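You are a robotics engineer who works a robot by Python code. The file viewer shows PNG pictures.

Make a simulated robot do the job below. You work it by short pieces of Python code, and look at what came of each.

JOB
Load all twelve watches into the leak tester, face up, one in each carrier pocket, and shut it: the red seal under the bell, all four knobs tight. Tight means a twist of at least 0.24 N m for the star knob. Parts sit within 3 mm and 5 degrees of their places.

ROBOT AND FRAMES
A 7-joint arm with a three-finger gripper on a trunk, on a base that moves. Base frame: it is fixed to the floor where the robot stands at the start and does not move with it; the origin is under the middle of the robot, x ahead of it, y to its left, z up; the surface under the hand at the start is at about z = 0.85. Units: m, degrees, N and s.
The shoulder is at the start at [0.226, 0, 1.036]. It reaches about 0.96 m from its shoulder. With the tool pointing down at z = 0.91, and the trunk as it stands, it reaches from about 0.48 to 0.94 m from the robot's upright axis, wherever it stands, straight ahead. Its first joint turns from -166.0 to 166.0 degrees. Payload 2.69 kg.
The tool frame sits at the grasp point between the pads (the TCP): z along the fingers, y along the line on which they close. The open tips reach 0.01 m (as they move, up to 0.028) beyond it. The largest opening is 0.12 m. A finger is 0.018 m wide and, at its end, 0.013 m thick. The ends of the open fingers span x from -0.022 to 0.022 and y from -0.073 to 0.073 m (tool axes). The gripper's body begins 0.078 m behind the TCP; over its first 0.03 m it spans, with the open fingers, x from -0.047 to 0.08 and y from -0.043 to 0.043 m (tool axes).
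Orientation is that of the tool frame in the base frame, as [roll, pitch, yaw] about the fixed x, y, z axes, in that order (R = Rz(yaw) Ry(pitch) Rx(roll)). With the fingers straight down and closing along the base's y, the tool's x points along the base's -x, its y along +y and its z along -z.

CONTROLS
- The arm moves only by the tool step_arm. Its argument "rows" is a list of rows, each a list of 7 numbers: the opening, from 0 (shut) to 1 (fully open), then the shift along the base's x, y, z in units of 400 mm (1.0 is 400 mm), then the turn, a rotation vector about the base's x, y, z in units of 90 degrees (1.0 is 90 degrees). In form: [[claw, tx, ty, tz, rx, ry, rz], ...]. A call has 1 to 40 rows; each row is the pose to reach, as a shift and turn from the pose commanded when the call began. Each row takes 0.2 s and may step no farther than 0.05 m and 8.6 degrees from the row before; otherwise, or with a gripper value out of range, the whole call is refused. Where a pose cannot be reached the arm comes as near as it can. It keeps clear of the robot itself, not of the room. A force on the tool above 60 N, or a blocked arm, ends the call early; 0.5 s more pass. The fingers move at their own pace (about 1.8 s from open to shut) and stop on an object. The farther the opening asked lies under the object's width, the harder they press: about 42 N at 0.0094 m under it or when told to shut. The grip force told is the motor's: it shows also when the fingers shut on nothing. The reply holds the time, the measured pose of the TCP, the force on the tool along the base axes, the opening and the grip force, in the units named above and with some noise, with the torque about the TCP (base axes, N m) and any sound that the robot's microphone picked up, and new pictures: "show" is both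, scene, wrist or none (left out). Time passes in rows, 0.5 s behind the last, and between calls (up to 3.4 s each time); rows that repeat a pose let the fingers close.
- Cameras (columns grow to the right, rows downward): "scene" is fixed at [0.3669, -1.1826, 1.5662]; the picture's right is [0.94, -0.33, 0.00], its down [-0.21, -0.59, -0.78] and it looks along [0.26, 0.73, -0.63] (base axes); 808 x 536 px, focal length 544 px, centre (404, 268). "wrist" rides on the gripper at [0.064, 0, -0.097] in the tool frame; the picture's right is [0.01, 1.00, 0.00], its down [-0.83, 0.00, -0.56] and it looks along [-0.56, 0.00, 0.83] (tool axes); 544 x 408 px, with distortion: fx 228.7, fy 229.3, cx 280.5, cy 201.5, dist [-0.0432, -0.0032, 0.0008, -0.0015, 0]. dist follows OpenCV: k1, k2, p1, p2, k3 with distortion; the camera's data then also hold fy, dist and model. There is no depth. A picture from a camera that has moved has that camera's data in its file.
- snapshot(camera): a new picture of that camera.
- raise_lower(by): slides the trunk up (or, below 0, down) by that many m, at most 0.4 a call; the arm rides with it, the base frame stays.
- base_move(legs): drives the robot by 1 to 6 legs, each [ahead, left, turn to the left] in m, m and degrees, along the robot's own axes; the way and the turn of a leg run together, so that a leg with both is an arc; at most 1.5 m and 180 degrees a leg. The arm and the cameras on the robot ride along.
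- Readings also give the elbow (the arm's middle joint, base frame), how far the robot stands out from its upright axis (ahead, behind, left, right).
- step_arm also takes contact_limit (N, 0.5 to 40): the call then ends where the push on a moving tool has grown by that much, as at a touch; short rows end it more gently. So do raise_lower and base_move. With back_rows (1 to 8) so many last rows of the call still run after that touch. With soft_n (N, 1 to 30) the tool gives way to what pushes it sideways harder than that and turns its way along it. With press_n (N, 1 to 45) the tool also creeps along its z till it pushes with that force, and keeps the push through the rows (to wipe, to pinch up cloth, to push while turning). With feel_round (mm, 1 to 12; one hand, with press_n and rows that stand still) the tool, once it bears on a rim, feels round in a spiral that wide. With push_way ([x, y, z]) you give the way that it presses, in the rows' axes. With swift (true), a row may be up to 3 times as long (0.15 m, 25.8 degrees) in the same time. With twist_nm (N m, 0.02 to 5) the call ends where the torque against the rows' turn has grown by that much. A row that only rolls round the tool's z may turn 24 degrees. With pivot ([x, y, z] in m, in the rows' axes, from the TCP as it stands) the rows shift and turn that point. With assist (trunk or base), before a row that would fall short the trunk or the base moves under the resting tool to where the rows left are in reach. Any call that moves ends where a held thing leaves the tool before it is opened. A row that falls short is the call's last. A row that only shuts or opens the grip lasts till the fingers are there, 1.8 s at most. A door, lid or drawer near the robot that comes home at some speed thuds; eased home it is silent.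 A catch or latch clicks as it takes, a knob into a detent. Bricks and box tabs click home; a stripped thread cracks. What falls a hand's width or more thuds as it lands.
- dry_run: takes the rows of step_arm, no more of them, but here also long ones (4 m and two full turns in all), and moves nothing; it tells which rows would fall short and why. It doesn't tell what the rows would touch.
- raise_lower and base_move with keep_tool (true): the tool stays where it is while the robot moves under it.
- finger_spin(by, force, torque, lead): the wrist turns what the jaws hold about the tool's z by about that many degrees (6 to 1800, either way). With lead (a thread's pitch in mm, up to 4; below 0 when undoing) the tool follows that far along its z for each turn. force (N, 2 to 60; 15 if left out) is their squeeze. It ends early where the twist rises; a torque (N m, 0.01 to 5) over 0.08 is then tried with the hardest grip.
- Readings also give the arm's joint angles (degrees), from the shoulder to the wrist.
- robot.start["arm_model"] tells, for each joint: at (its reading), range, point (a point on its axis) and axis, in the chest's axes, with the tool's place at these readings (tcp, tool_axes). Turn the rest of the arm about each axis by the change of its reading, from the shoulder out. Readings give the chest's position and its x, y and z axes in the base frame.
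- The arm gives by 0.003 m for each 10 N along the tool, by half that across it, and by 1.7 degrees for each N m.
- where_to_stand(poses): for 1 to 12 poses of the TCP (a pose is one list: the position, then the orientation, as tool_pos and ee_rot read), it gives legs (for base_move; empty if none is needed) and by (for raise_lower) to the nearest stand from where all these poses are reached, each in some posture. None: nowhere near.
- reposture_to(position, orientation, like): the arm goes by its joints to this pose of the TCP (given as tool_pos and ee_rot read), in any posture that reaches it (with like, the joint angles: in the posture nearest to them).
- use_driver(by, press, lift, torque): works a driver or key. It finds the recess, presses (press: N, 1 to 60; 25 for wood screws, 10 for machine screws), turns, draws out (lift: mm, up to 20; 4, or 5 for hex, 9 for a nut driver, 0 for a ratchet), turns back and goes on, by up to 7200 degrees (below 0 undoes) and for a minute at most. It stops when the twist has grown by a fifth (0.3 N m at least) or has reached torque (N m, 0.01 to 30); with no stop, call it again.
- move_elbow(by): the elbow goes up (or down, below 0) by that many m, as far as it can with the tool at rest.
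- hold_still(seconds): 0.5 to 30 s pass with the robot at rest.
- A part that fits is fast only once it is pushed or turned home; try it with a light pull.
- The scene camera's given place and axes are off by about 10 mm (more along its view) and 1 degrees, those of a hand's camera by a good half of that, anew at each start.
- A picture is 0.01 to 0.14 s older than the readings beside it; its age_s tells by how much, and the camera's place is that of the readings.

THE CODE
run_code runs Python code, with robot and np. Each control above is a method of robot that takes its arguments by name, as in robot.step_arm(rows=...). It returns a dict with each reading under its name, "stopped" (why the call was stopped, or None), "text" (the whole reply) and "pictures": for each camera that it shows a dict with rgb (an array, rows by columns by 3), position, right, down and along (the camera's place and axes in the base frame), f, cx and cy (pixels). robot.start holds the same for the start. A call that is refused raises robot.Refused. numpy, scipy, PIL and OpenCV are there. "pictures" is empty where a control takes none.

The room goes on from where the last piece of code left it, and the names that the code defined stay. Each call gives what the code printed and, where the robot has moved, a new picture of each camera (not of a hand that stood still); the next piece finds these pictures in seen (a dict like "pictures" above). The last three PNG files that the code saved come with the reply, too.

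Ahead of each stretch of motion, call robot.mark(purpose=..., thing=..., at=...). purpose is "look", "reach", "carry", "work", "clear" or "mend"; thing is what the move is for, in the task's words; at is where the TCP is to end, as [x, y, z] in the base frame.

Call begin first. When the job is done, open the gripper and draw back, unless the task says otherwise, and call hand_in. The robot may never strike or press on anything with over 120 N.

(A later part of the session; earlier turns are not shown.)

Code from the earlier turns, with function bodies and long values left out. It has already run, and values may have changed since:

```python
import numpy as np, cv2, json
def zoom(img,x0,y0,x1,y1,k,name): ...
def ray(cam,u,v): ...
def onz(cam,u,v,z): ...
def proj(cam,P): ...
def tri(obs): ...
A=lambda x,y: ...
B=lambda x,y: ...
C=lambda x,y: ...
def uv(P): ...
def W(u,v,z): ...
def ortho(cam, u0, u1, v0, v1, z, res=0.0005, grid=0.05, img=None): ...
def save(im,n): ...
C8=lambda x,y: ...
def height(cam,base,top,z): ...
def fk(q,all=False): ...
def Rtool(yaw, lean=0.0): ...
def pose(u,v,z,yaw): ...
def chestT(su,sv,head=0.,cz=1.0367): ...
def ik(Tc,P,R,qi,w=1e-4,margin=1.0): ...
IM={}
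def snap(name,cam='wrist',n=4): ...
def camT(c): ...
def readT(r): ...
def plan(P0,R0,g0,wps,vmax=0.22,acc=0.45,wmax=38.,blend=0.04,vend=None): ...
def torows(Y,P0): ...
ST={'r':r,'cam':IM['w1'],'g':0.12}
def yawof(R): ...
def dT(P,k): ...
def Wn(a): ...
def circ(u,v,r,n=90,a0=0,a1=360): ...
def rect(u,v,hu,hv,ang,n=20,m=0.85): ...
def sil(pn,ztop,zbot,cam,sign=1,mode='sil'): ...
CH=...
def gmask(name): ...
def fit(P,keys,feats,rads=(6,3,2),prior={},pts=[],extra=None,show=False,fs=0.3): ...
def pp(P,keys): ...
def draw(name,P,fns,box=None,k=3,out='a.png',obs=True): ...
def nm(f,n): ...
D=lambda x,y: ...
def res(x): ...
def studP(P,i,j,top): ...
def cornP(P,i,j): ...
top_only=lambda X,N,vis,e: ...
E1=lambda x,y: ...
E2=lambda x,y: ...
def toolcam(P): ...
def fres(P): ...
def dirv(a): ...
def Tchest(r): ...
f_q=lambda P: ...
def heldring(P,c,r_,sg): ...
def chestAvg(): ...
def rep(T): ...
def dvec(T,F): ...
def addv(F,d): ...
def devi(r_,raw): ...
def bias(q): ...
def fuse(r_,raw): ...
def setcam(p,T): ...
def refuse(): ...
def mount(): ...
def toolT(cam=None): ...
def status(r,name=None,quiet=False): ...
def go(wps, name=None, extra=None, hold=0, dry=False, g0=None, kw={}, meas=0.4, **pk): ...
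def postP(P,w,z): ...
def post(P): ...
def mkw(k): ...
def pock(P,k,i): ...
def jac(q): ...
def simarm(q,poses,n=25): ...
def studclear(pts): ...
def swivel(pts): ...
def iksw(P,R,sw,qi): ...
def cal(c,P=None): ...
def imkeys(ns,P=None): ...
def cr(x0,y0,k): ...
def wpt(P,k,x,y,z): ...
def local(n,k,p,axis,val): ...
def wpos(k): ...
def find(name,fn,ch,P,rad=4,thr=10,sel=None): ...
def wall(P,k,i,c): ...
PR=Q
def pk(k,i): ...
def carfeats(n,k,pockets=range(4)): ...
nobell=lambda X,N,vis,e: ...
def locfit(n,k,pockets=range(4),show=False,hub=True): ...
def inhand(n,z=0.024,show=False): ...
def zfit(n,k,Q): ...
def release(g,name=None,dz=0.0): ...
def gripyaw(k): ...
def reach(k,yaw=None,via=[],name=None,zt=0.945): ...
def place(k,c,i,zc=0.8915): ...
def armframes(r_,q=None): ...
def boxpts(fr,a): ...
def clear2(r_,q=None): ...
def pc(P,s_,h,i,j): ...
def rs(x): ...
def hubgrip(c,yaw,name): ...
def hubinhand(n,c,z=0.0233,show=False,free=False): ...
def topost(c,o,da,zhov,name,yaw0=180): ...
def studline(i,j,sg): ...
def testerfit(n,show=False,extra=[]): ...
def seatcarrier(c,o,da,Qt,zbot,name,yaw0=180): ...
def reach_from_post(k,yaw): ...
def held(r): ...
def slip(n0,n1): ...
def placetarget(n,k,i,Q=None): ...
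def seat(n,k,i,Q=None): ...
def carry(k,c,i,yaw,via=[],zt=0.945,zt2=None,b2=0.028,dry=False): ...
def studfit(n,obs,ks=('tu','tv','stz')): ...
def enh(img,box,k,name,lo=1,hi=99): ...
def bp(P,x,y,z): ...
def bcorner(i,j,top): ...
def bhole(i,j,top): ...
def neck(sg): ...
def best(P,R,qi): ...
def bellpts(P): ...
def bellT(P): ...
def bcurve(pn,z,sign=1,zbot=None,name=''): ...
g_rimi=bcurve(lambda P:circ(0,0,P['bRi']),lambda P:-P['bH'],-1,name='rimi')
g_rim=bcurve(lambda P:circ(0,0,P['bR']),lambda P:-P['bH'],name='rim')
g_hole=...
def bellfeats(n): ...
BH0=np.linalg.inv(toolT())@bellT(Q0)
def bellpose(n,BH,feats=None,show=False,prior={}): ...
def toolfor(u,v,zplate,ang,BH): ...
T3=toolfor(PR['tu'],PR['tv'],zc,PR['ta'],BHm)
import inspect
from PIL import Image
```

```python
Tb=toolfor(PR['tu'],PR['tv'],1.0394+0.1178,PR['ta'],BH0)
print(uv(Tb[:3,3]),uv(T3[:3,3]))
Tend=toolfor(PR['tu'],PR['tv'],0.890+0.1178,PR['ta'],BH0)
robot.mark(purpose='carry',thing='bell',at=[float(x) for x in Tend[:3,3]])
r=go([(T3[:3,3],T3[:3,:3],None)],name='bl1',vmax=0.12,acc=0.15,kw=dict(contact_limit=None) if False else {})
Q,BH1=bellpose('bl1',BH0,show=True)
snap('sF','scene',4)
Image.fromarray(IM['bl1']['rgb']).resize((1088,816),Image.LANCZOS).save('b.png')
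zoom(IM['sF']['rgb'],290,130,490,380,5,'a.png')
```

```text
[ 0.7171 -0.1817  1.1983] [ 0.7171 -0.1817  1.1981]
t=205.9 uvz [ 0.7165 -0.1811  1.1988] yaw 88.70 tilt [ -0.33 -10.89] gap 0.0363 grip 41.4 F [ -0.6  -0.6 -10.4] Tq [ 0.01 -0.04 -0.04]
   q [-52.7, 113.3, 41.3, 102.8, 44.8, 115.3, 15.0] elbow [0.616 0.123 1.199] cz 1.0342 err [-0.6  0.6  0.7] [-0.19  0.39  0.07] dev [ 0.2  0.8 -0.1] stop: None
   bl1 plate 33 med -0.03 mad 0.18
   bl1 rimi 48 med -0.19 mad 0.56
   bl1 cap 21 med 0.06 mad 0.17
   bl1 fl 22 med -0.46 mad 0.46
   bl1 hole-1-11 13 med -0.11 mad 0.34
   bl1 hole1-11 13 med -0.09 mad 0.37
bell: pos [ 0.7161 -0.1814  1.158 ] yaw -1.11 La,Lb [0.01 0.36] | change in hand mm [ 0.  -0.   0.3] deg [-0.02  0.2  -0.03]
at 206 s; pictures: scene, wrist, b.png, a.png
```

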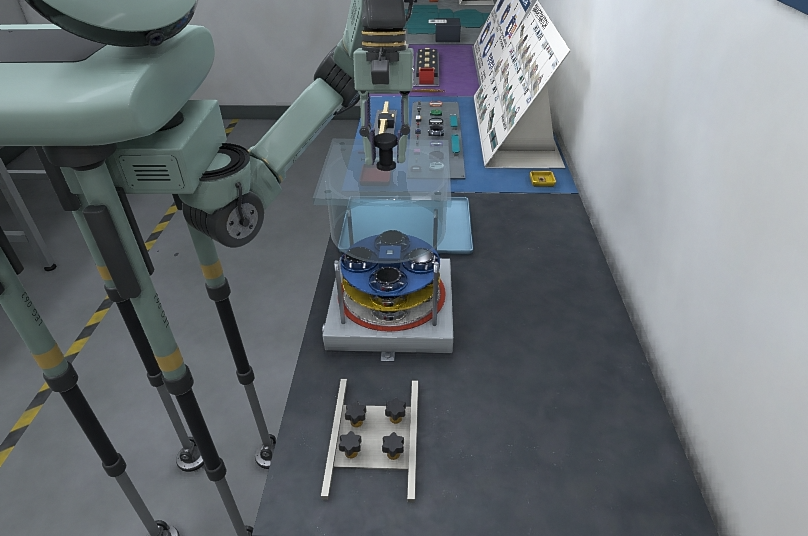

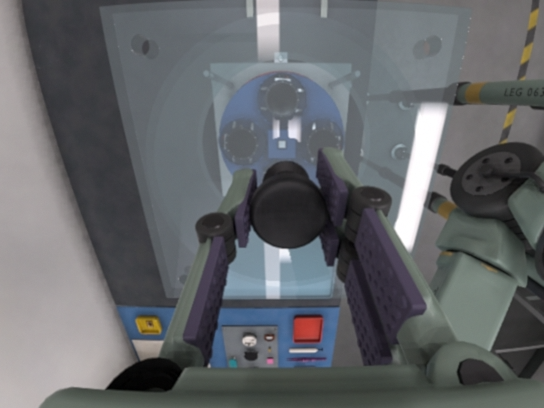

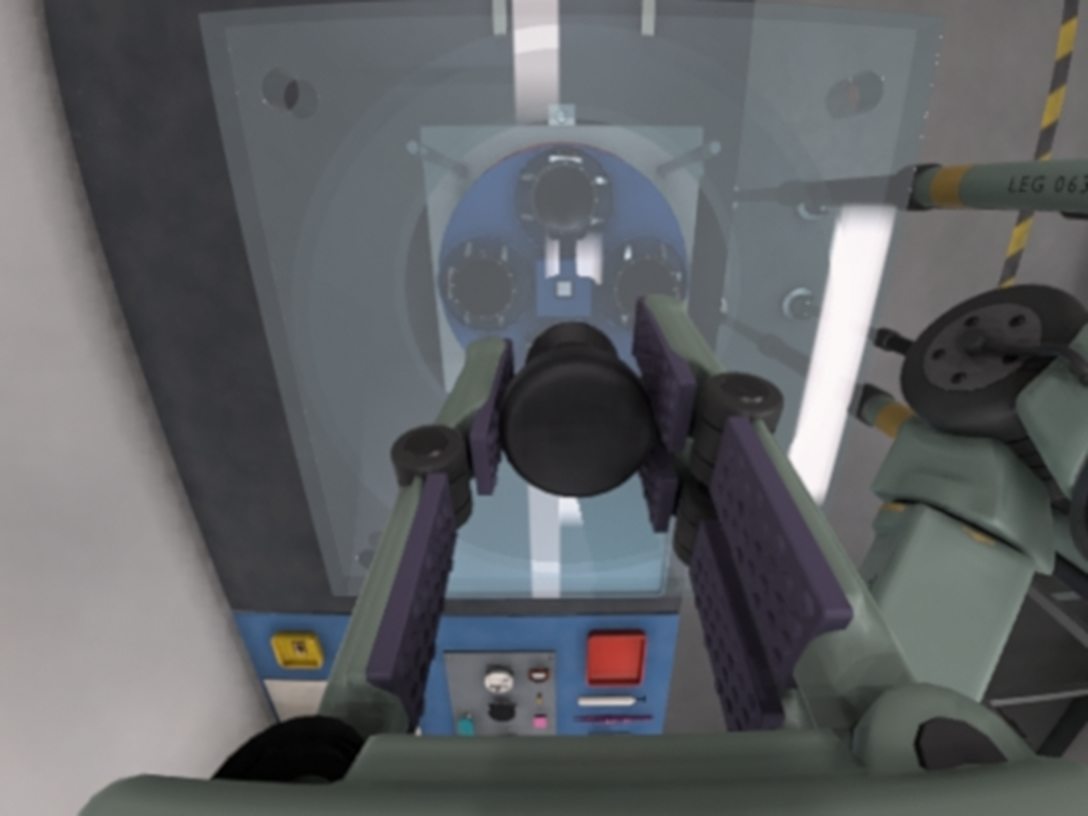

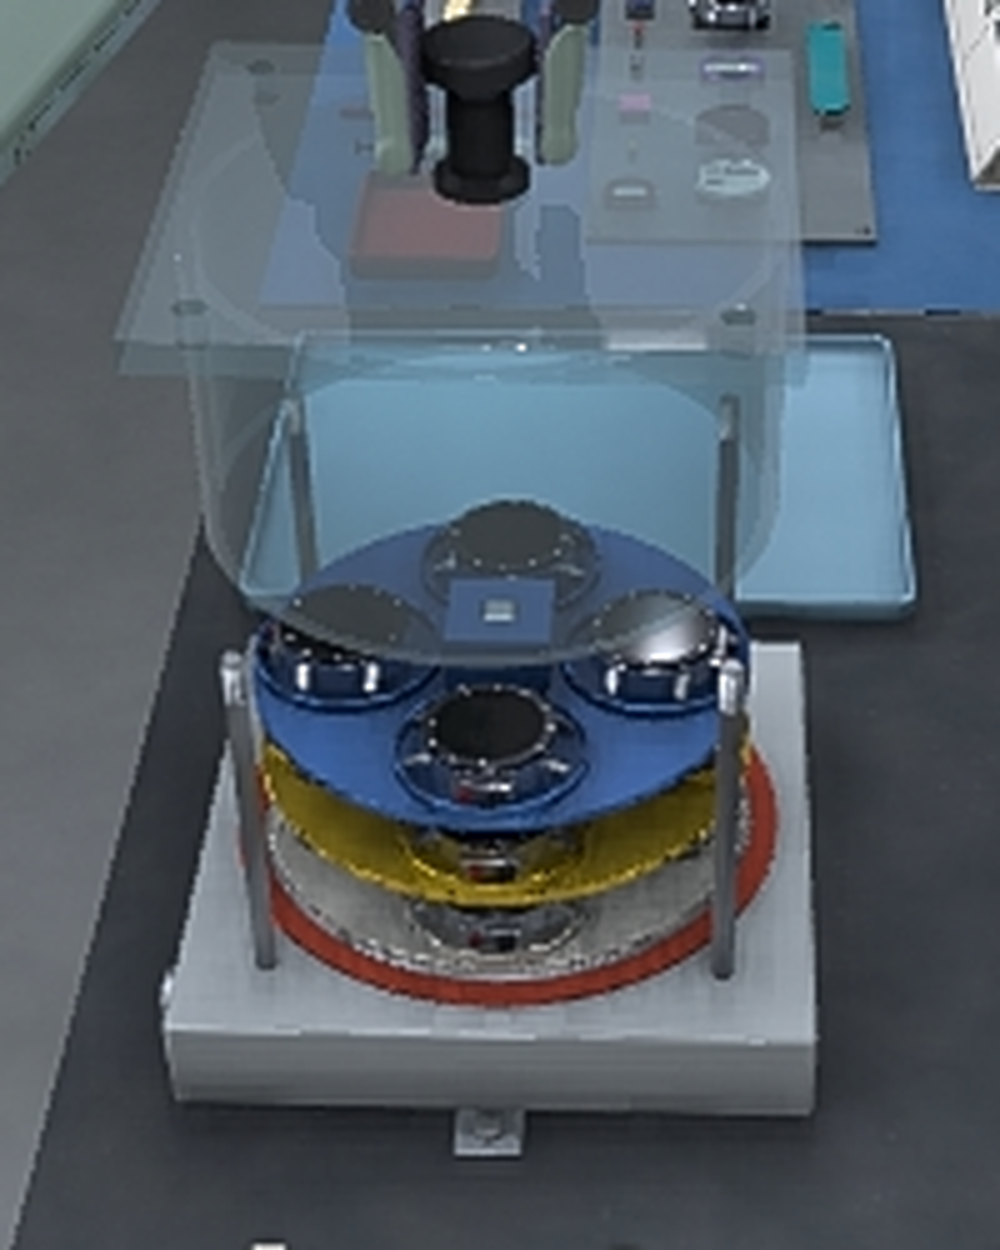

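```python
def bellrim(Q): return uv((bellT(Q)@np.array([0,0,-Q['bH'],1]))[:3])
print('rim',bellrim(Q))
Tb=toolfor(PR['tu'],PR['tv'],0.980+0.1178,PR['ta'],BH0)
r=go([(Tb[:3,3],Tb[:3,:3],None)],name='bl2',vmax=0.07,acc=0.12,meas=0.6)
Q,BH2=bellpose('bl2',BH0,show=True);print('rim',bellrim(Q))
snap('sG','scene',4)
Image.fromarray(IM['bl2']['rgb']).resize((1632,1224),Image.LANCZOS).save('b.png')
zoom(IM['sG']['rgb'],290,150,490,380,5,'a.png')
```

```text
rim [ 0.7154 -0.1813  1.0402]
t=207.7 uvz [ 0.7183 -0.1817  1.1386] yaw 88.58 tilt [  0.21 -10.61] gap 0.0363 grip 41.9 F [  0.5   0.2 -11.2] Tq [-0.02 -0.02  0.  ]
   q [-57.4, 110.2, 45.8, 112.3, 46.9, 108.0, 16.8] elbow [0.601 0.152 1.176] cz 1.0327 err [ 1.2  0.  -0.3] [ 0.1  -0.17  0.05] dev [-0.6  1.6 -0.8] stop: None
   bl2 plate 26 med -0.07 mad 0.17
   bl2 rimi 49 med -0.02 mad 0.45
   bl2 cap 23 med -0.06 mad 0.18
   bl2 fl 22 med -0.53 mad 0.53
   bl2 hole-1-11 13 med 0.19 mad 0.20
   bl2 hole1-11 15 med -0.03 mad 0.29
bell: pos [ 0.7182 -0.1816  1.0975] yaw -1.08 La,Lb [ 0.14 -0.19] | change in hand mm [-0.   0.1 -0.1] deg [ 0.02  0.03 -0.02]
rim [ 0.7186 -0.1813  0.9797]
at 208 s; pictures: scene, wrist, b.png, a.png
```

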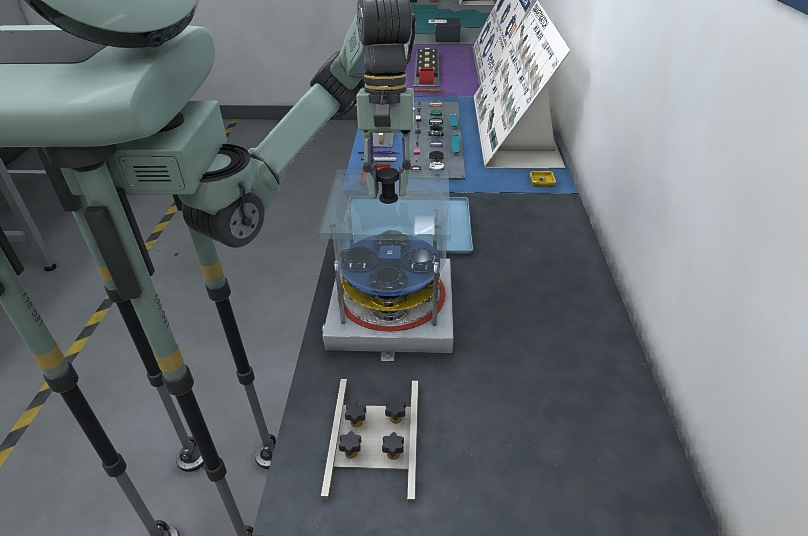

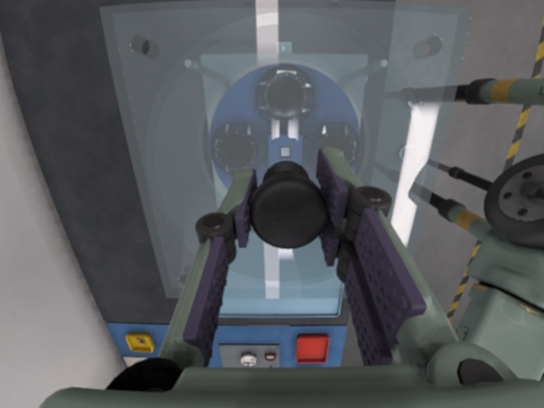

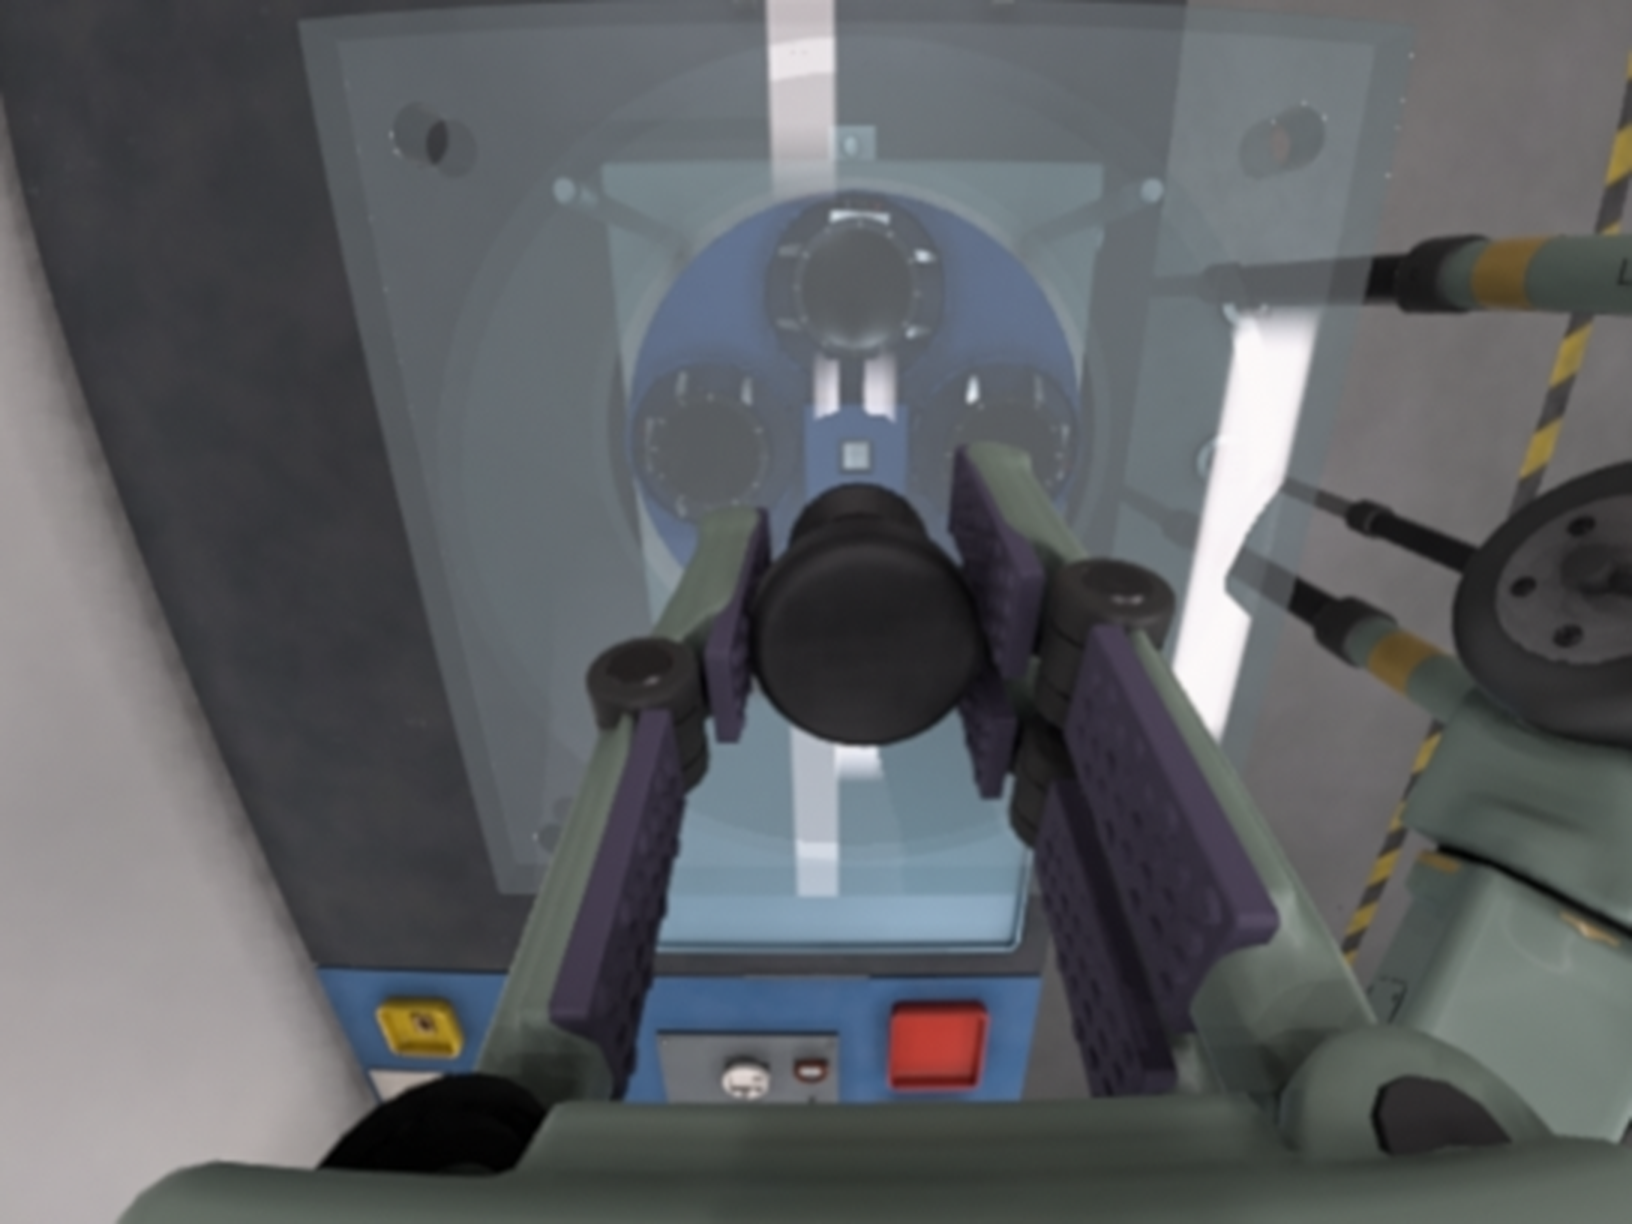

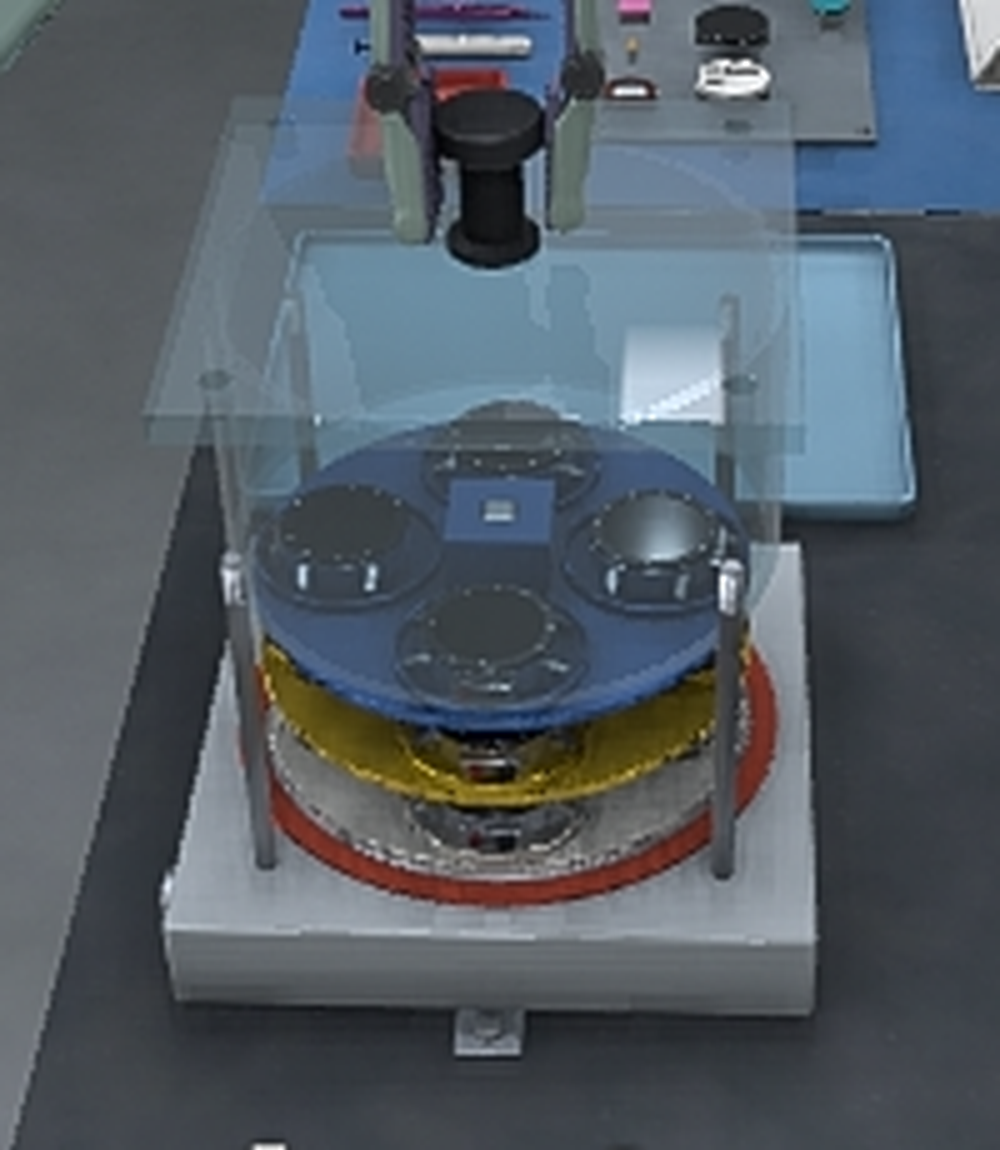

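```python
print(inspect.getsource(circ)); print(CH.keys())
def blob(n,x,y,r=5,dark=False,ch='gray'):
    I=IM[n]['rgb'].astype(float).mean(2);x0,y0=int(round(x)),int(round(y))
    p=I[y0-r:y0+r+1,x0-r:x0+r+1];p=-p if dark else p
    th=(np.percentile(p,97)+np.percentile(p,30))/2;w=np.clip(p-th,0,None);yy,xx=np.mgrid[-r:r+1,-r:r+1]
    return np.array([x0+(w*xx).sum()/w.sum(),y0+(w*yy).sum()/w.sum()])
a=blob('bl2',563/3-0.33,190/3-0.33);b=blob('bl2',1151/3-.33,190/3-.33);c=blob('bl2',856/3-.33,456/3-.33,7)
print(a,b,c)
cam=cal('bl2')
for p,z in [(a,PR['stz']),(b,PR['stz']),(c,0.9875)]: print(uv(onz(cam,*p,z)))
print([uv(studP(PR,i,-1,1)) for i in (1,-1)])
P2=studfit('bl2',[(1,-1,a,1),(-1,-1,b,1)])
im=draw('bl2',Q,[g_rimi,g_rim],box=(170,30,400,210),k=6,out='a.png',obs=False)
save(cv2.resize(enh(IM['bl2']['rgb'][30:210,170:400]),None,fx=6,fy=6,interpolation=cv2.INTER_CUBIC),'b.png')
```

```text
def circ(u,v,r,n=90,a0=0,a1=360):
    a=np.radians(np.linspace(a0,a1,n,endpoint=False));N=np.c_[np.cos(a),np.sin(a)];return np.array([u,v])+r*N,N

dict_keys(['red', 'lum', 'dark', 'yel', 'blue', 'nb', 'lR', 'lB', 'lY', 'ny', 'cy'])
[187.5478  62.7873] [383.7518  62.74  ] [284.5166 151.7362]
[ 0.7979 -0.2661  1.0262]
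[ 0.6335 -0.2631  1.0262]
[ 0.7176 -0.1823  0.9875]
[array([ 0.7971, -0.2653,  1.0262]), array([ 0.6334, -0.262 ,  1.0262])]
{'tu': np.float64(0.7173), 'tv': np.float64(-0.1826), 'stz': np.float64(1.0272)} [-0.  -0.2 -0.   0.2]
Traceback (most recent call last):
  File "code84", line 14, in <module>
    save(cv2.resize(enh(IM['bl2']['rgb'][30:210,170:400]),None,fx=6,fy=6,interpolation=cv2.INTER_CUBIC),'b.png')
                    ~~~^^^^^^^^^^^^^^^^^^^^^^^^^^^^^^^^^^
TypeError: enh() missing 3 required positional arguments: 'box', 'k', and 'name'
at 208 s; pictures: a.png
```

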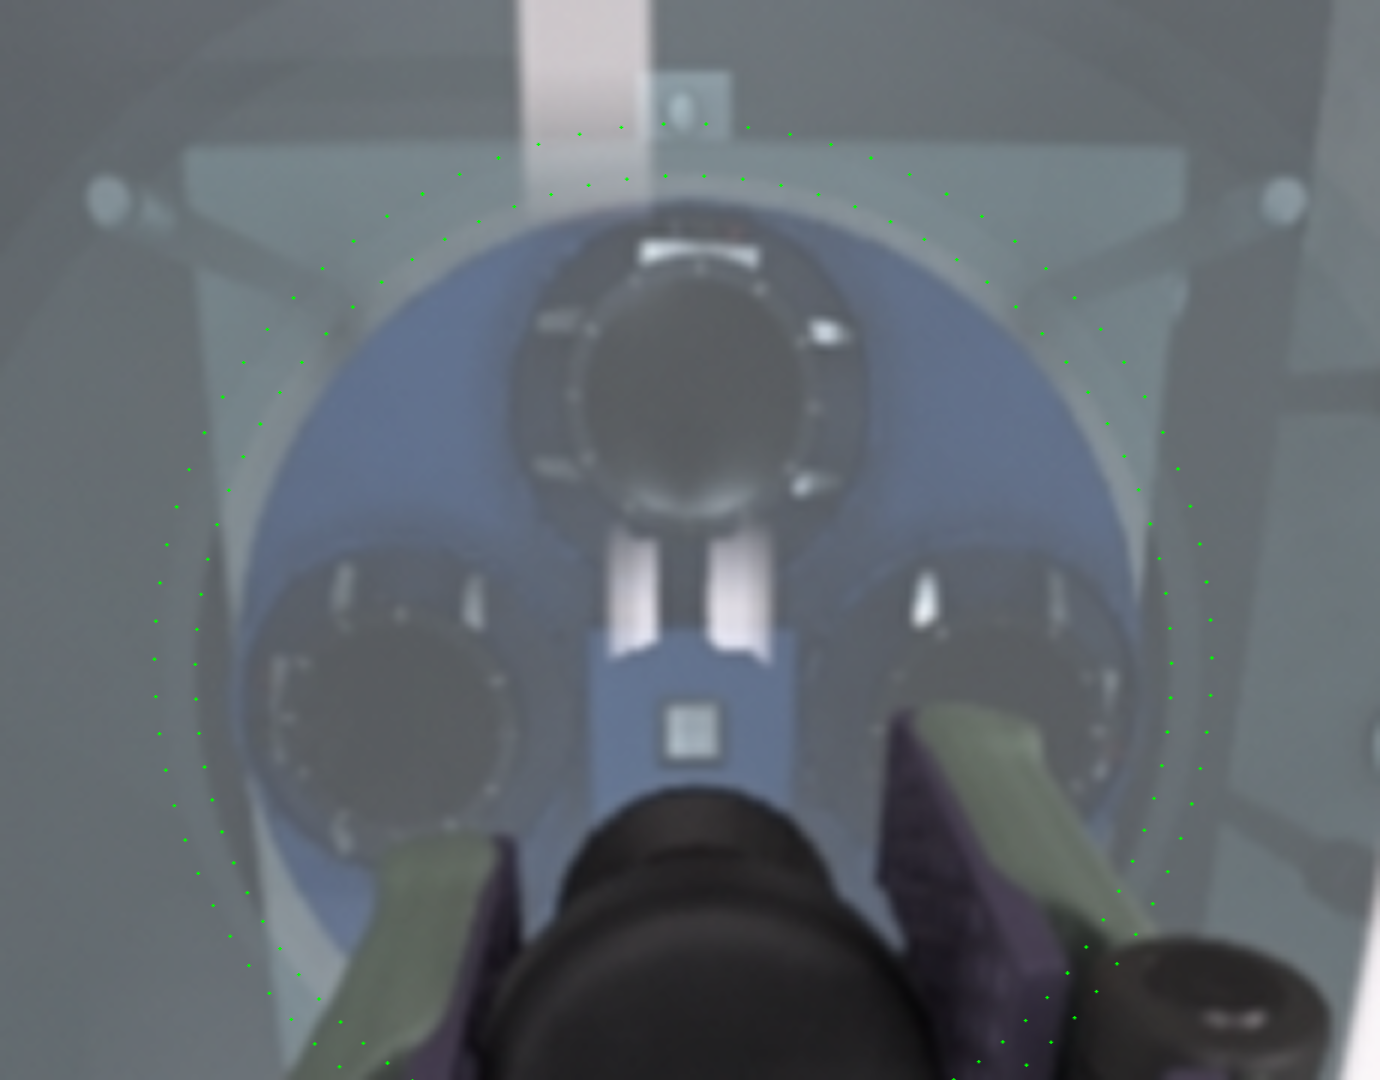

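```python
ST['C']=toolT().copy()
tc=(0.7173,-0.1825)
Ta=toolfor(*tc,0.975+0.1178,PR['ta'],BH2);Tb=toolfor(*tc,0.925+0.1178,PR['ta'],BH2)
print(1000*uv(Ta[:3,3]-toolT()[:3,3]))
r=go([(Ta[:3,3],Ta[:3,:3],None),(Tb[:3,3],Tb[:3,:3],None)],name='bl3',vmax=0.024,acc=0.06,blend=0.002,kw=dict(contact_limit=4))
Q,BH3=bellpose('bl3',BH0,show=True);print('rim',bellrim(Q))
snap('sH','scene',4)
Image.fromarray(IM['bl3']['rgb']).resize((1632,1224),Image.LANCZOS).save('b.png')
zoom(IM['sH']['rgb'],290,170,490,380,5,'a.png')
```

```text
[-0.7903 -0.7765 -4.6761]
t=211.2 uvz [ 0.7166 -0.1827  1.0848] yaw 88.62 tilt [ -0.25 -10.71] gap 0.0363 grip 41.9 F [ -0.4  -0.9 -10. ] Tq [ 0.   -0.01 -0.01]
   q [-58.8, 105.2, 49.5, 119.9, 50.5, 104.0, 15.8] elbow [0.603 0.163 1.148] cz 1.0327 err [-0.9 -0.3  0.8] [0.03 0.27 0.03] dev [-0.3 -0.  -0.5] stop: None
   bl3 plate 23 med 0.01 mad 0.19
   bl3 rimi 18 med 0.01 mad 1.03
   bl3 cap 23 med -0.12 mad 0.23
   bl3 fl 22 med -0.47 mad 0.47
   bl3 hole-1-11 15 med 0.19 mad 0.29
   bl3 hole1-11 15 med -0.11 mad 0.40
bell: pos [ 0.7162 -0.1827  1.0435] yaw -1.11 La,Lb [0.06 0.33] | change in hand mm [-0.1  0.1 -0.1] deg [0.03 0.06 0.04]
rim [ 0.7155 -0.1826  0.9258]
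at 211 s; pictures: scene, wrist, b.png, a.png
```

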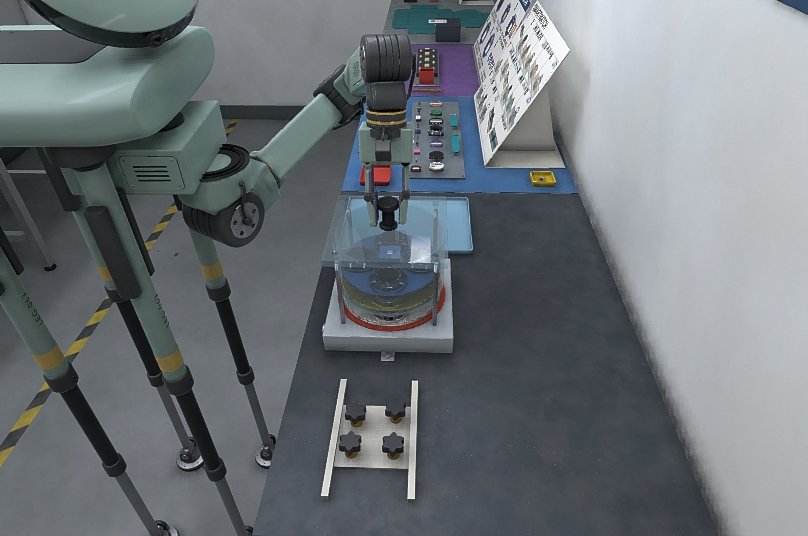

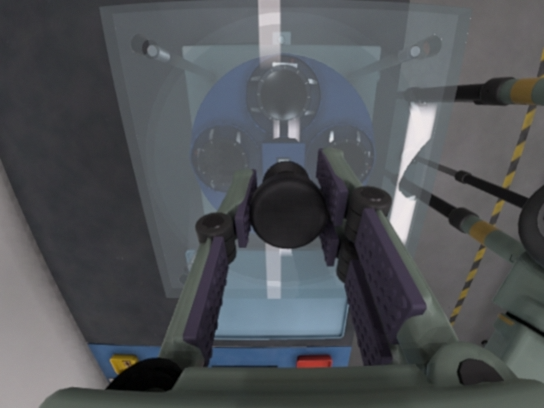

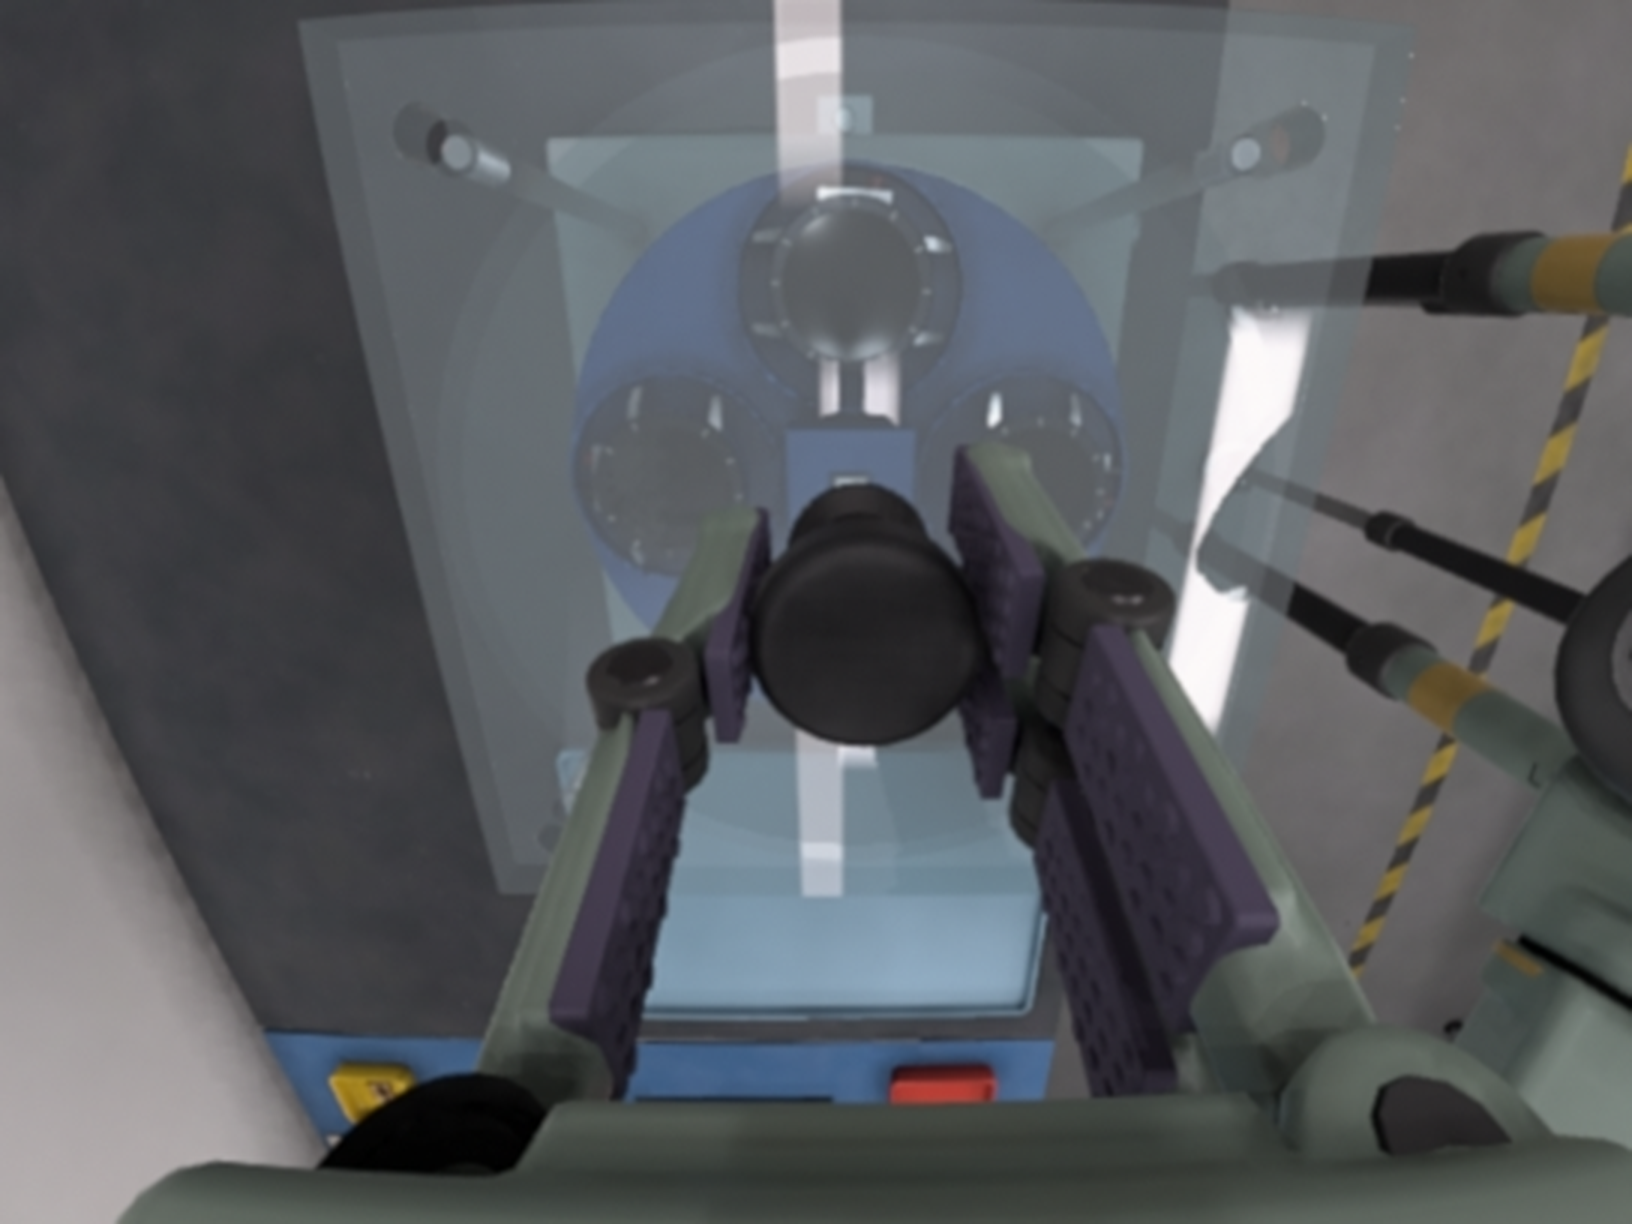

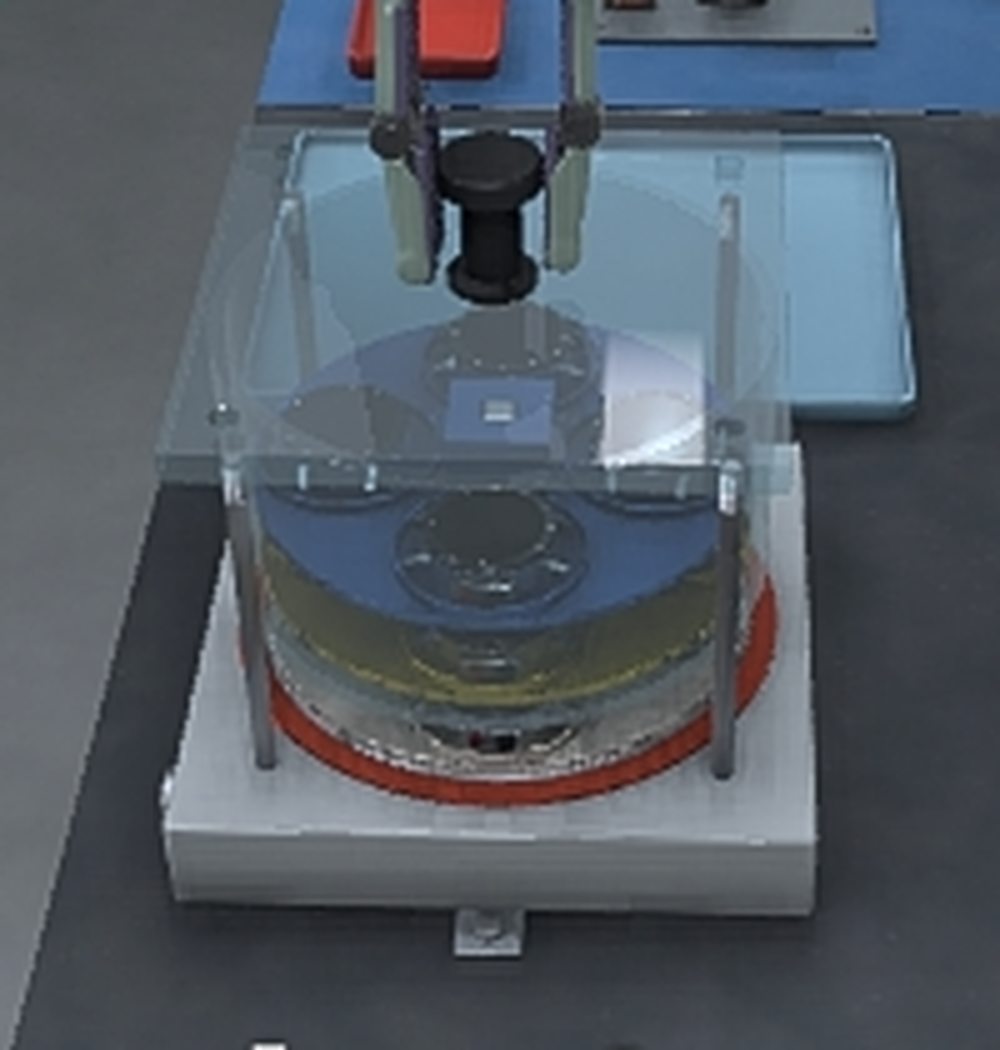

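```python
a=blob('bl3',456/3-0.33,153/3-0.33,6);b=blob('bl3',1245/3-.33,153/3-.33,6)
print(a,b)
P3=studfit('bl3',[(1,-1,a,1),(-1,-1,b,1)],ks=('tu','tv','stz','ta'))
cam=cal('bl3')
for (i,p) in [(1,a),(-1,b)]:
    h=uv((bellT(Q)@np.array([i*Q['bs'],-Q['bs'],-Q['bt'],1]))[:3]);s=uv(onz(cam,*p,P3['stz']));print(h,s,1000*(s-h))
im1=draw('bl3',Q,[g_hole[(1,-1,1)],g_hole[(1,-1,0)],studP(P3,1,-1,1)],box=(120,20,180,75),k=12,out=None,obs=False)
im2=draw('bl3',Q,[g_hole[(-1,-1,1)],g_hole[(-1,-1,0)],studP(P3,-1,-1,1)],box=(390,20,450,75),k=12,out=None,obs=False)
save(np.hstack([im1,im2]),'a.png')
```

```text
[151.8591  50.3471] [414.5709  50.7749]
{'tu': np.float64(0.7172), 'tv': np.float64(-0.1828), 'stz': np.float64(1.0268), 'ta': np.float64(-0.0194)} [-0.  0. -0. -0.]
[ 0.7964 -0.2661  1.0315] [ 0.7975 -0.2662  1.0268] [ 1.1028 -0.1042 -4.7156]
[ 0.6327 -0.2629  1.0324] [ 0.6338 -0.263   1.0268] [ 1.0855 -0.0972 -5.6527]
at 211 s; pictures: a.png
```

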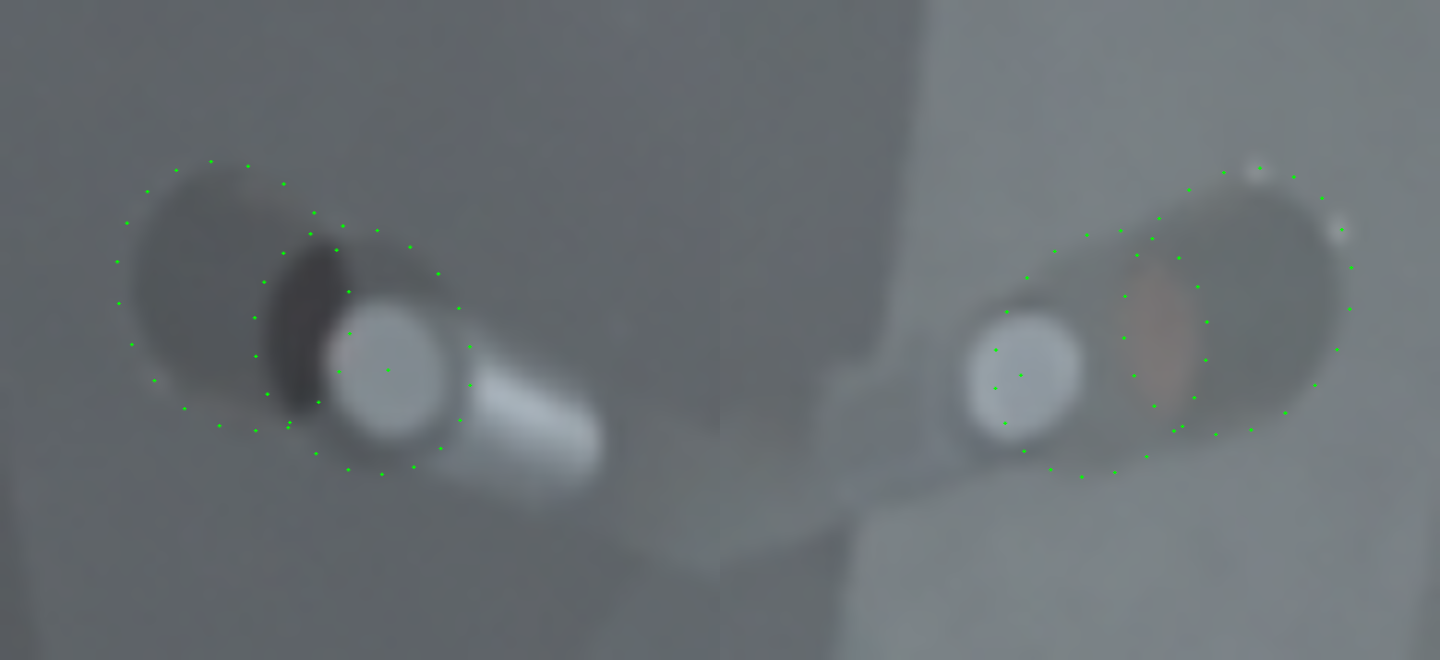

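```python
tc=(0.7172,-0.1827)
Ta=toolfor(*tc,0.9225+0.1178,np.radians(-1.11),BH3);Tb=toolfor(*tc,0.885+0.1178,np.radians(-1.11),BH3)
print(1000*uv(Ta[:3,3]-toolT()[:3,3]))
r=go([(Ta[:3,3],Ta[:3,:3],None),(Tb[:3,3],Tb[:3,:3],None)],name='bl4',vmax=0.014,acc=0.04,blend=0.001,meas=0.8,kw=dict(contact_limit=6))
Q,BH4=bellpose('bl4',BH0,show=True);print('rim',bellrim(Q))
snap('sI','scene',4)
Image.fromarray(IM['bl4']['rgb']).resize((1632,1224),Image.LANCZOS).save('b.png')
zoom(IM['sI']['rgb'],290,170,490,380,5,'a.png')
```

```text
[ 0.7624  0.0664 -3.2475]
t=214.8 uvz [ 0.7177 -0.1823  1.0518] yaw 88.59 tilt [  0.01 -10.78] gap 0.0363 grip 41.6 F [ 0.5  0.7 -8.9] Tq [-0.06  0.01 -0.01]
   q [-59.7, 102.3, 52.3, 124.0, 53.7, 101.6, 15.6] elbow [0.604 0.169 1.128] cz 1.0326 err [0.3 0.3 7.8] [-0.01  0.07  0.01] dev [ 0.1  1.2 -0.7] stop: stopped in row 16: the force on the tool changed by as much as was asked; the commanded pose now lies on the row's line, as far along as the tool got
   >> stopped in row 16: the force on the tool changed by as much as was asked; the commanded pose now lies on the row's line, as far along as the tool got
   bl4 plate 26 med 0.02 mad 0.18
   bl4 rimi 12 med -0.32 mad 0.73
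   bl4 cap 23 med -0.12 mad 0.15
   bl4 fl 22 med -0.47 mad 0.47
   bl4 hole-1-11 10 med 0.17 mad 0.34
   bl4 hole1-11 17 med -1.03 mad 1.05
bell: pos [ 0.7174 -0.1825  1.0107] yaw -1.07 La,Lb [-0.2   0.04] | change in hand mm [-0.  -0.1 -0. ] deg [ 0.06 -0.13  0.01]
rim [ 0.7174 -0.183   0.8929]
at 215 s; pictures: scene, wrist, b.png, a.png
```

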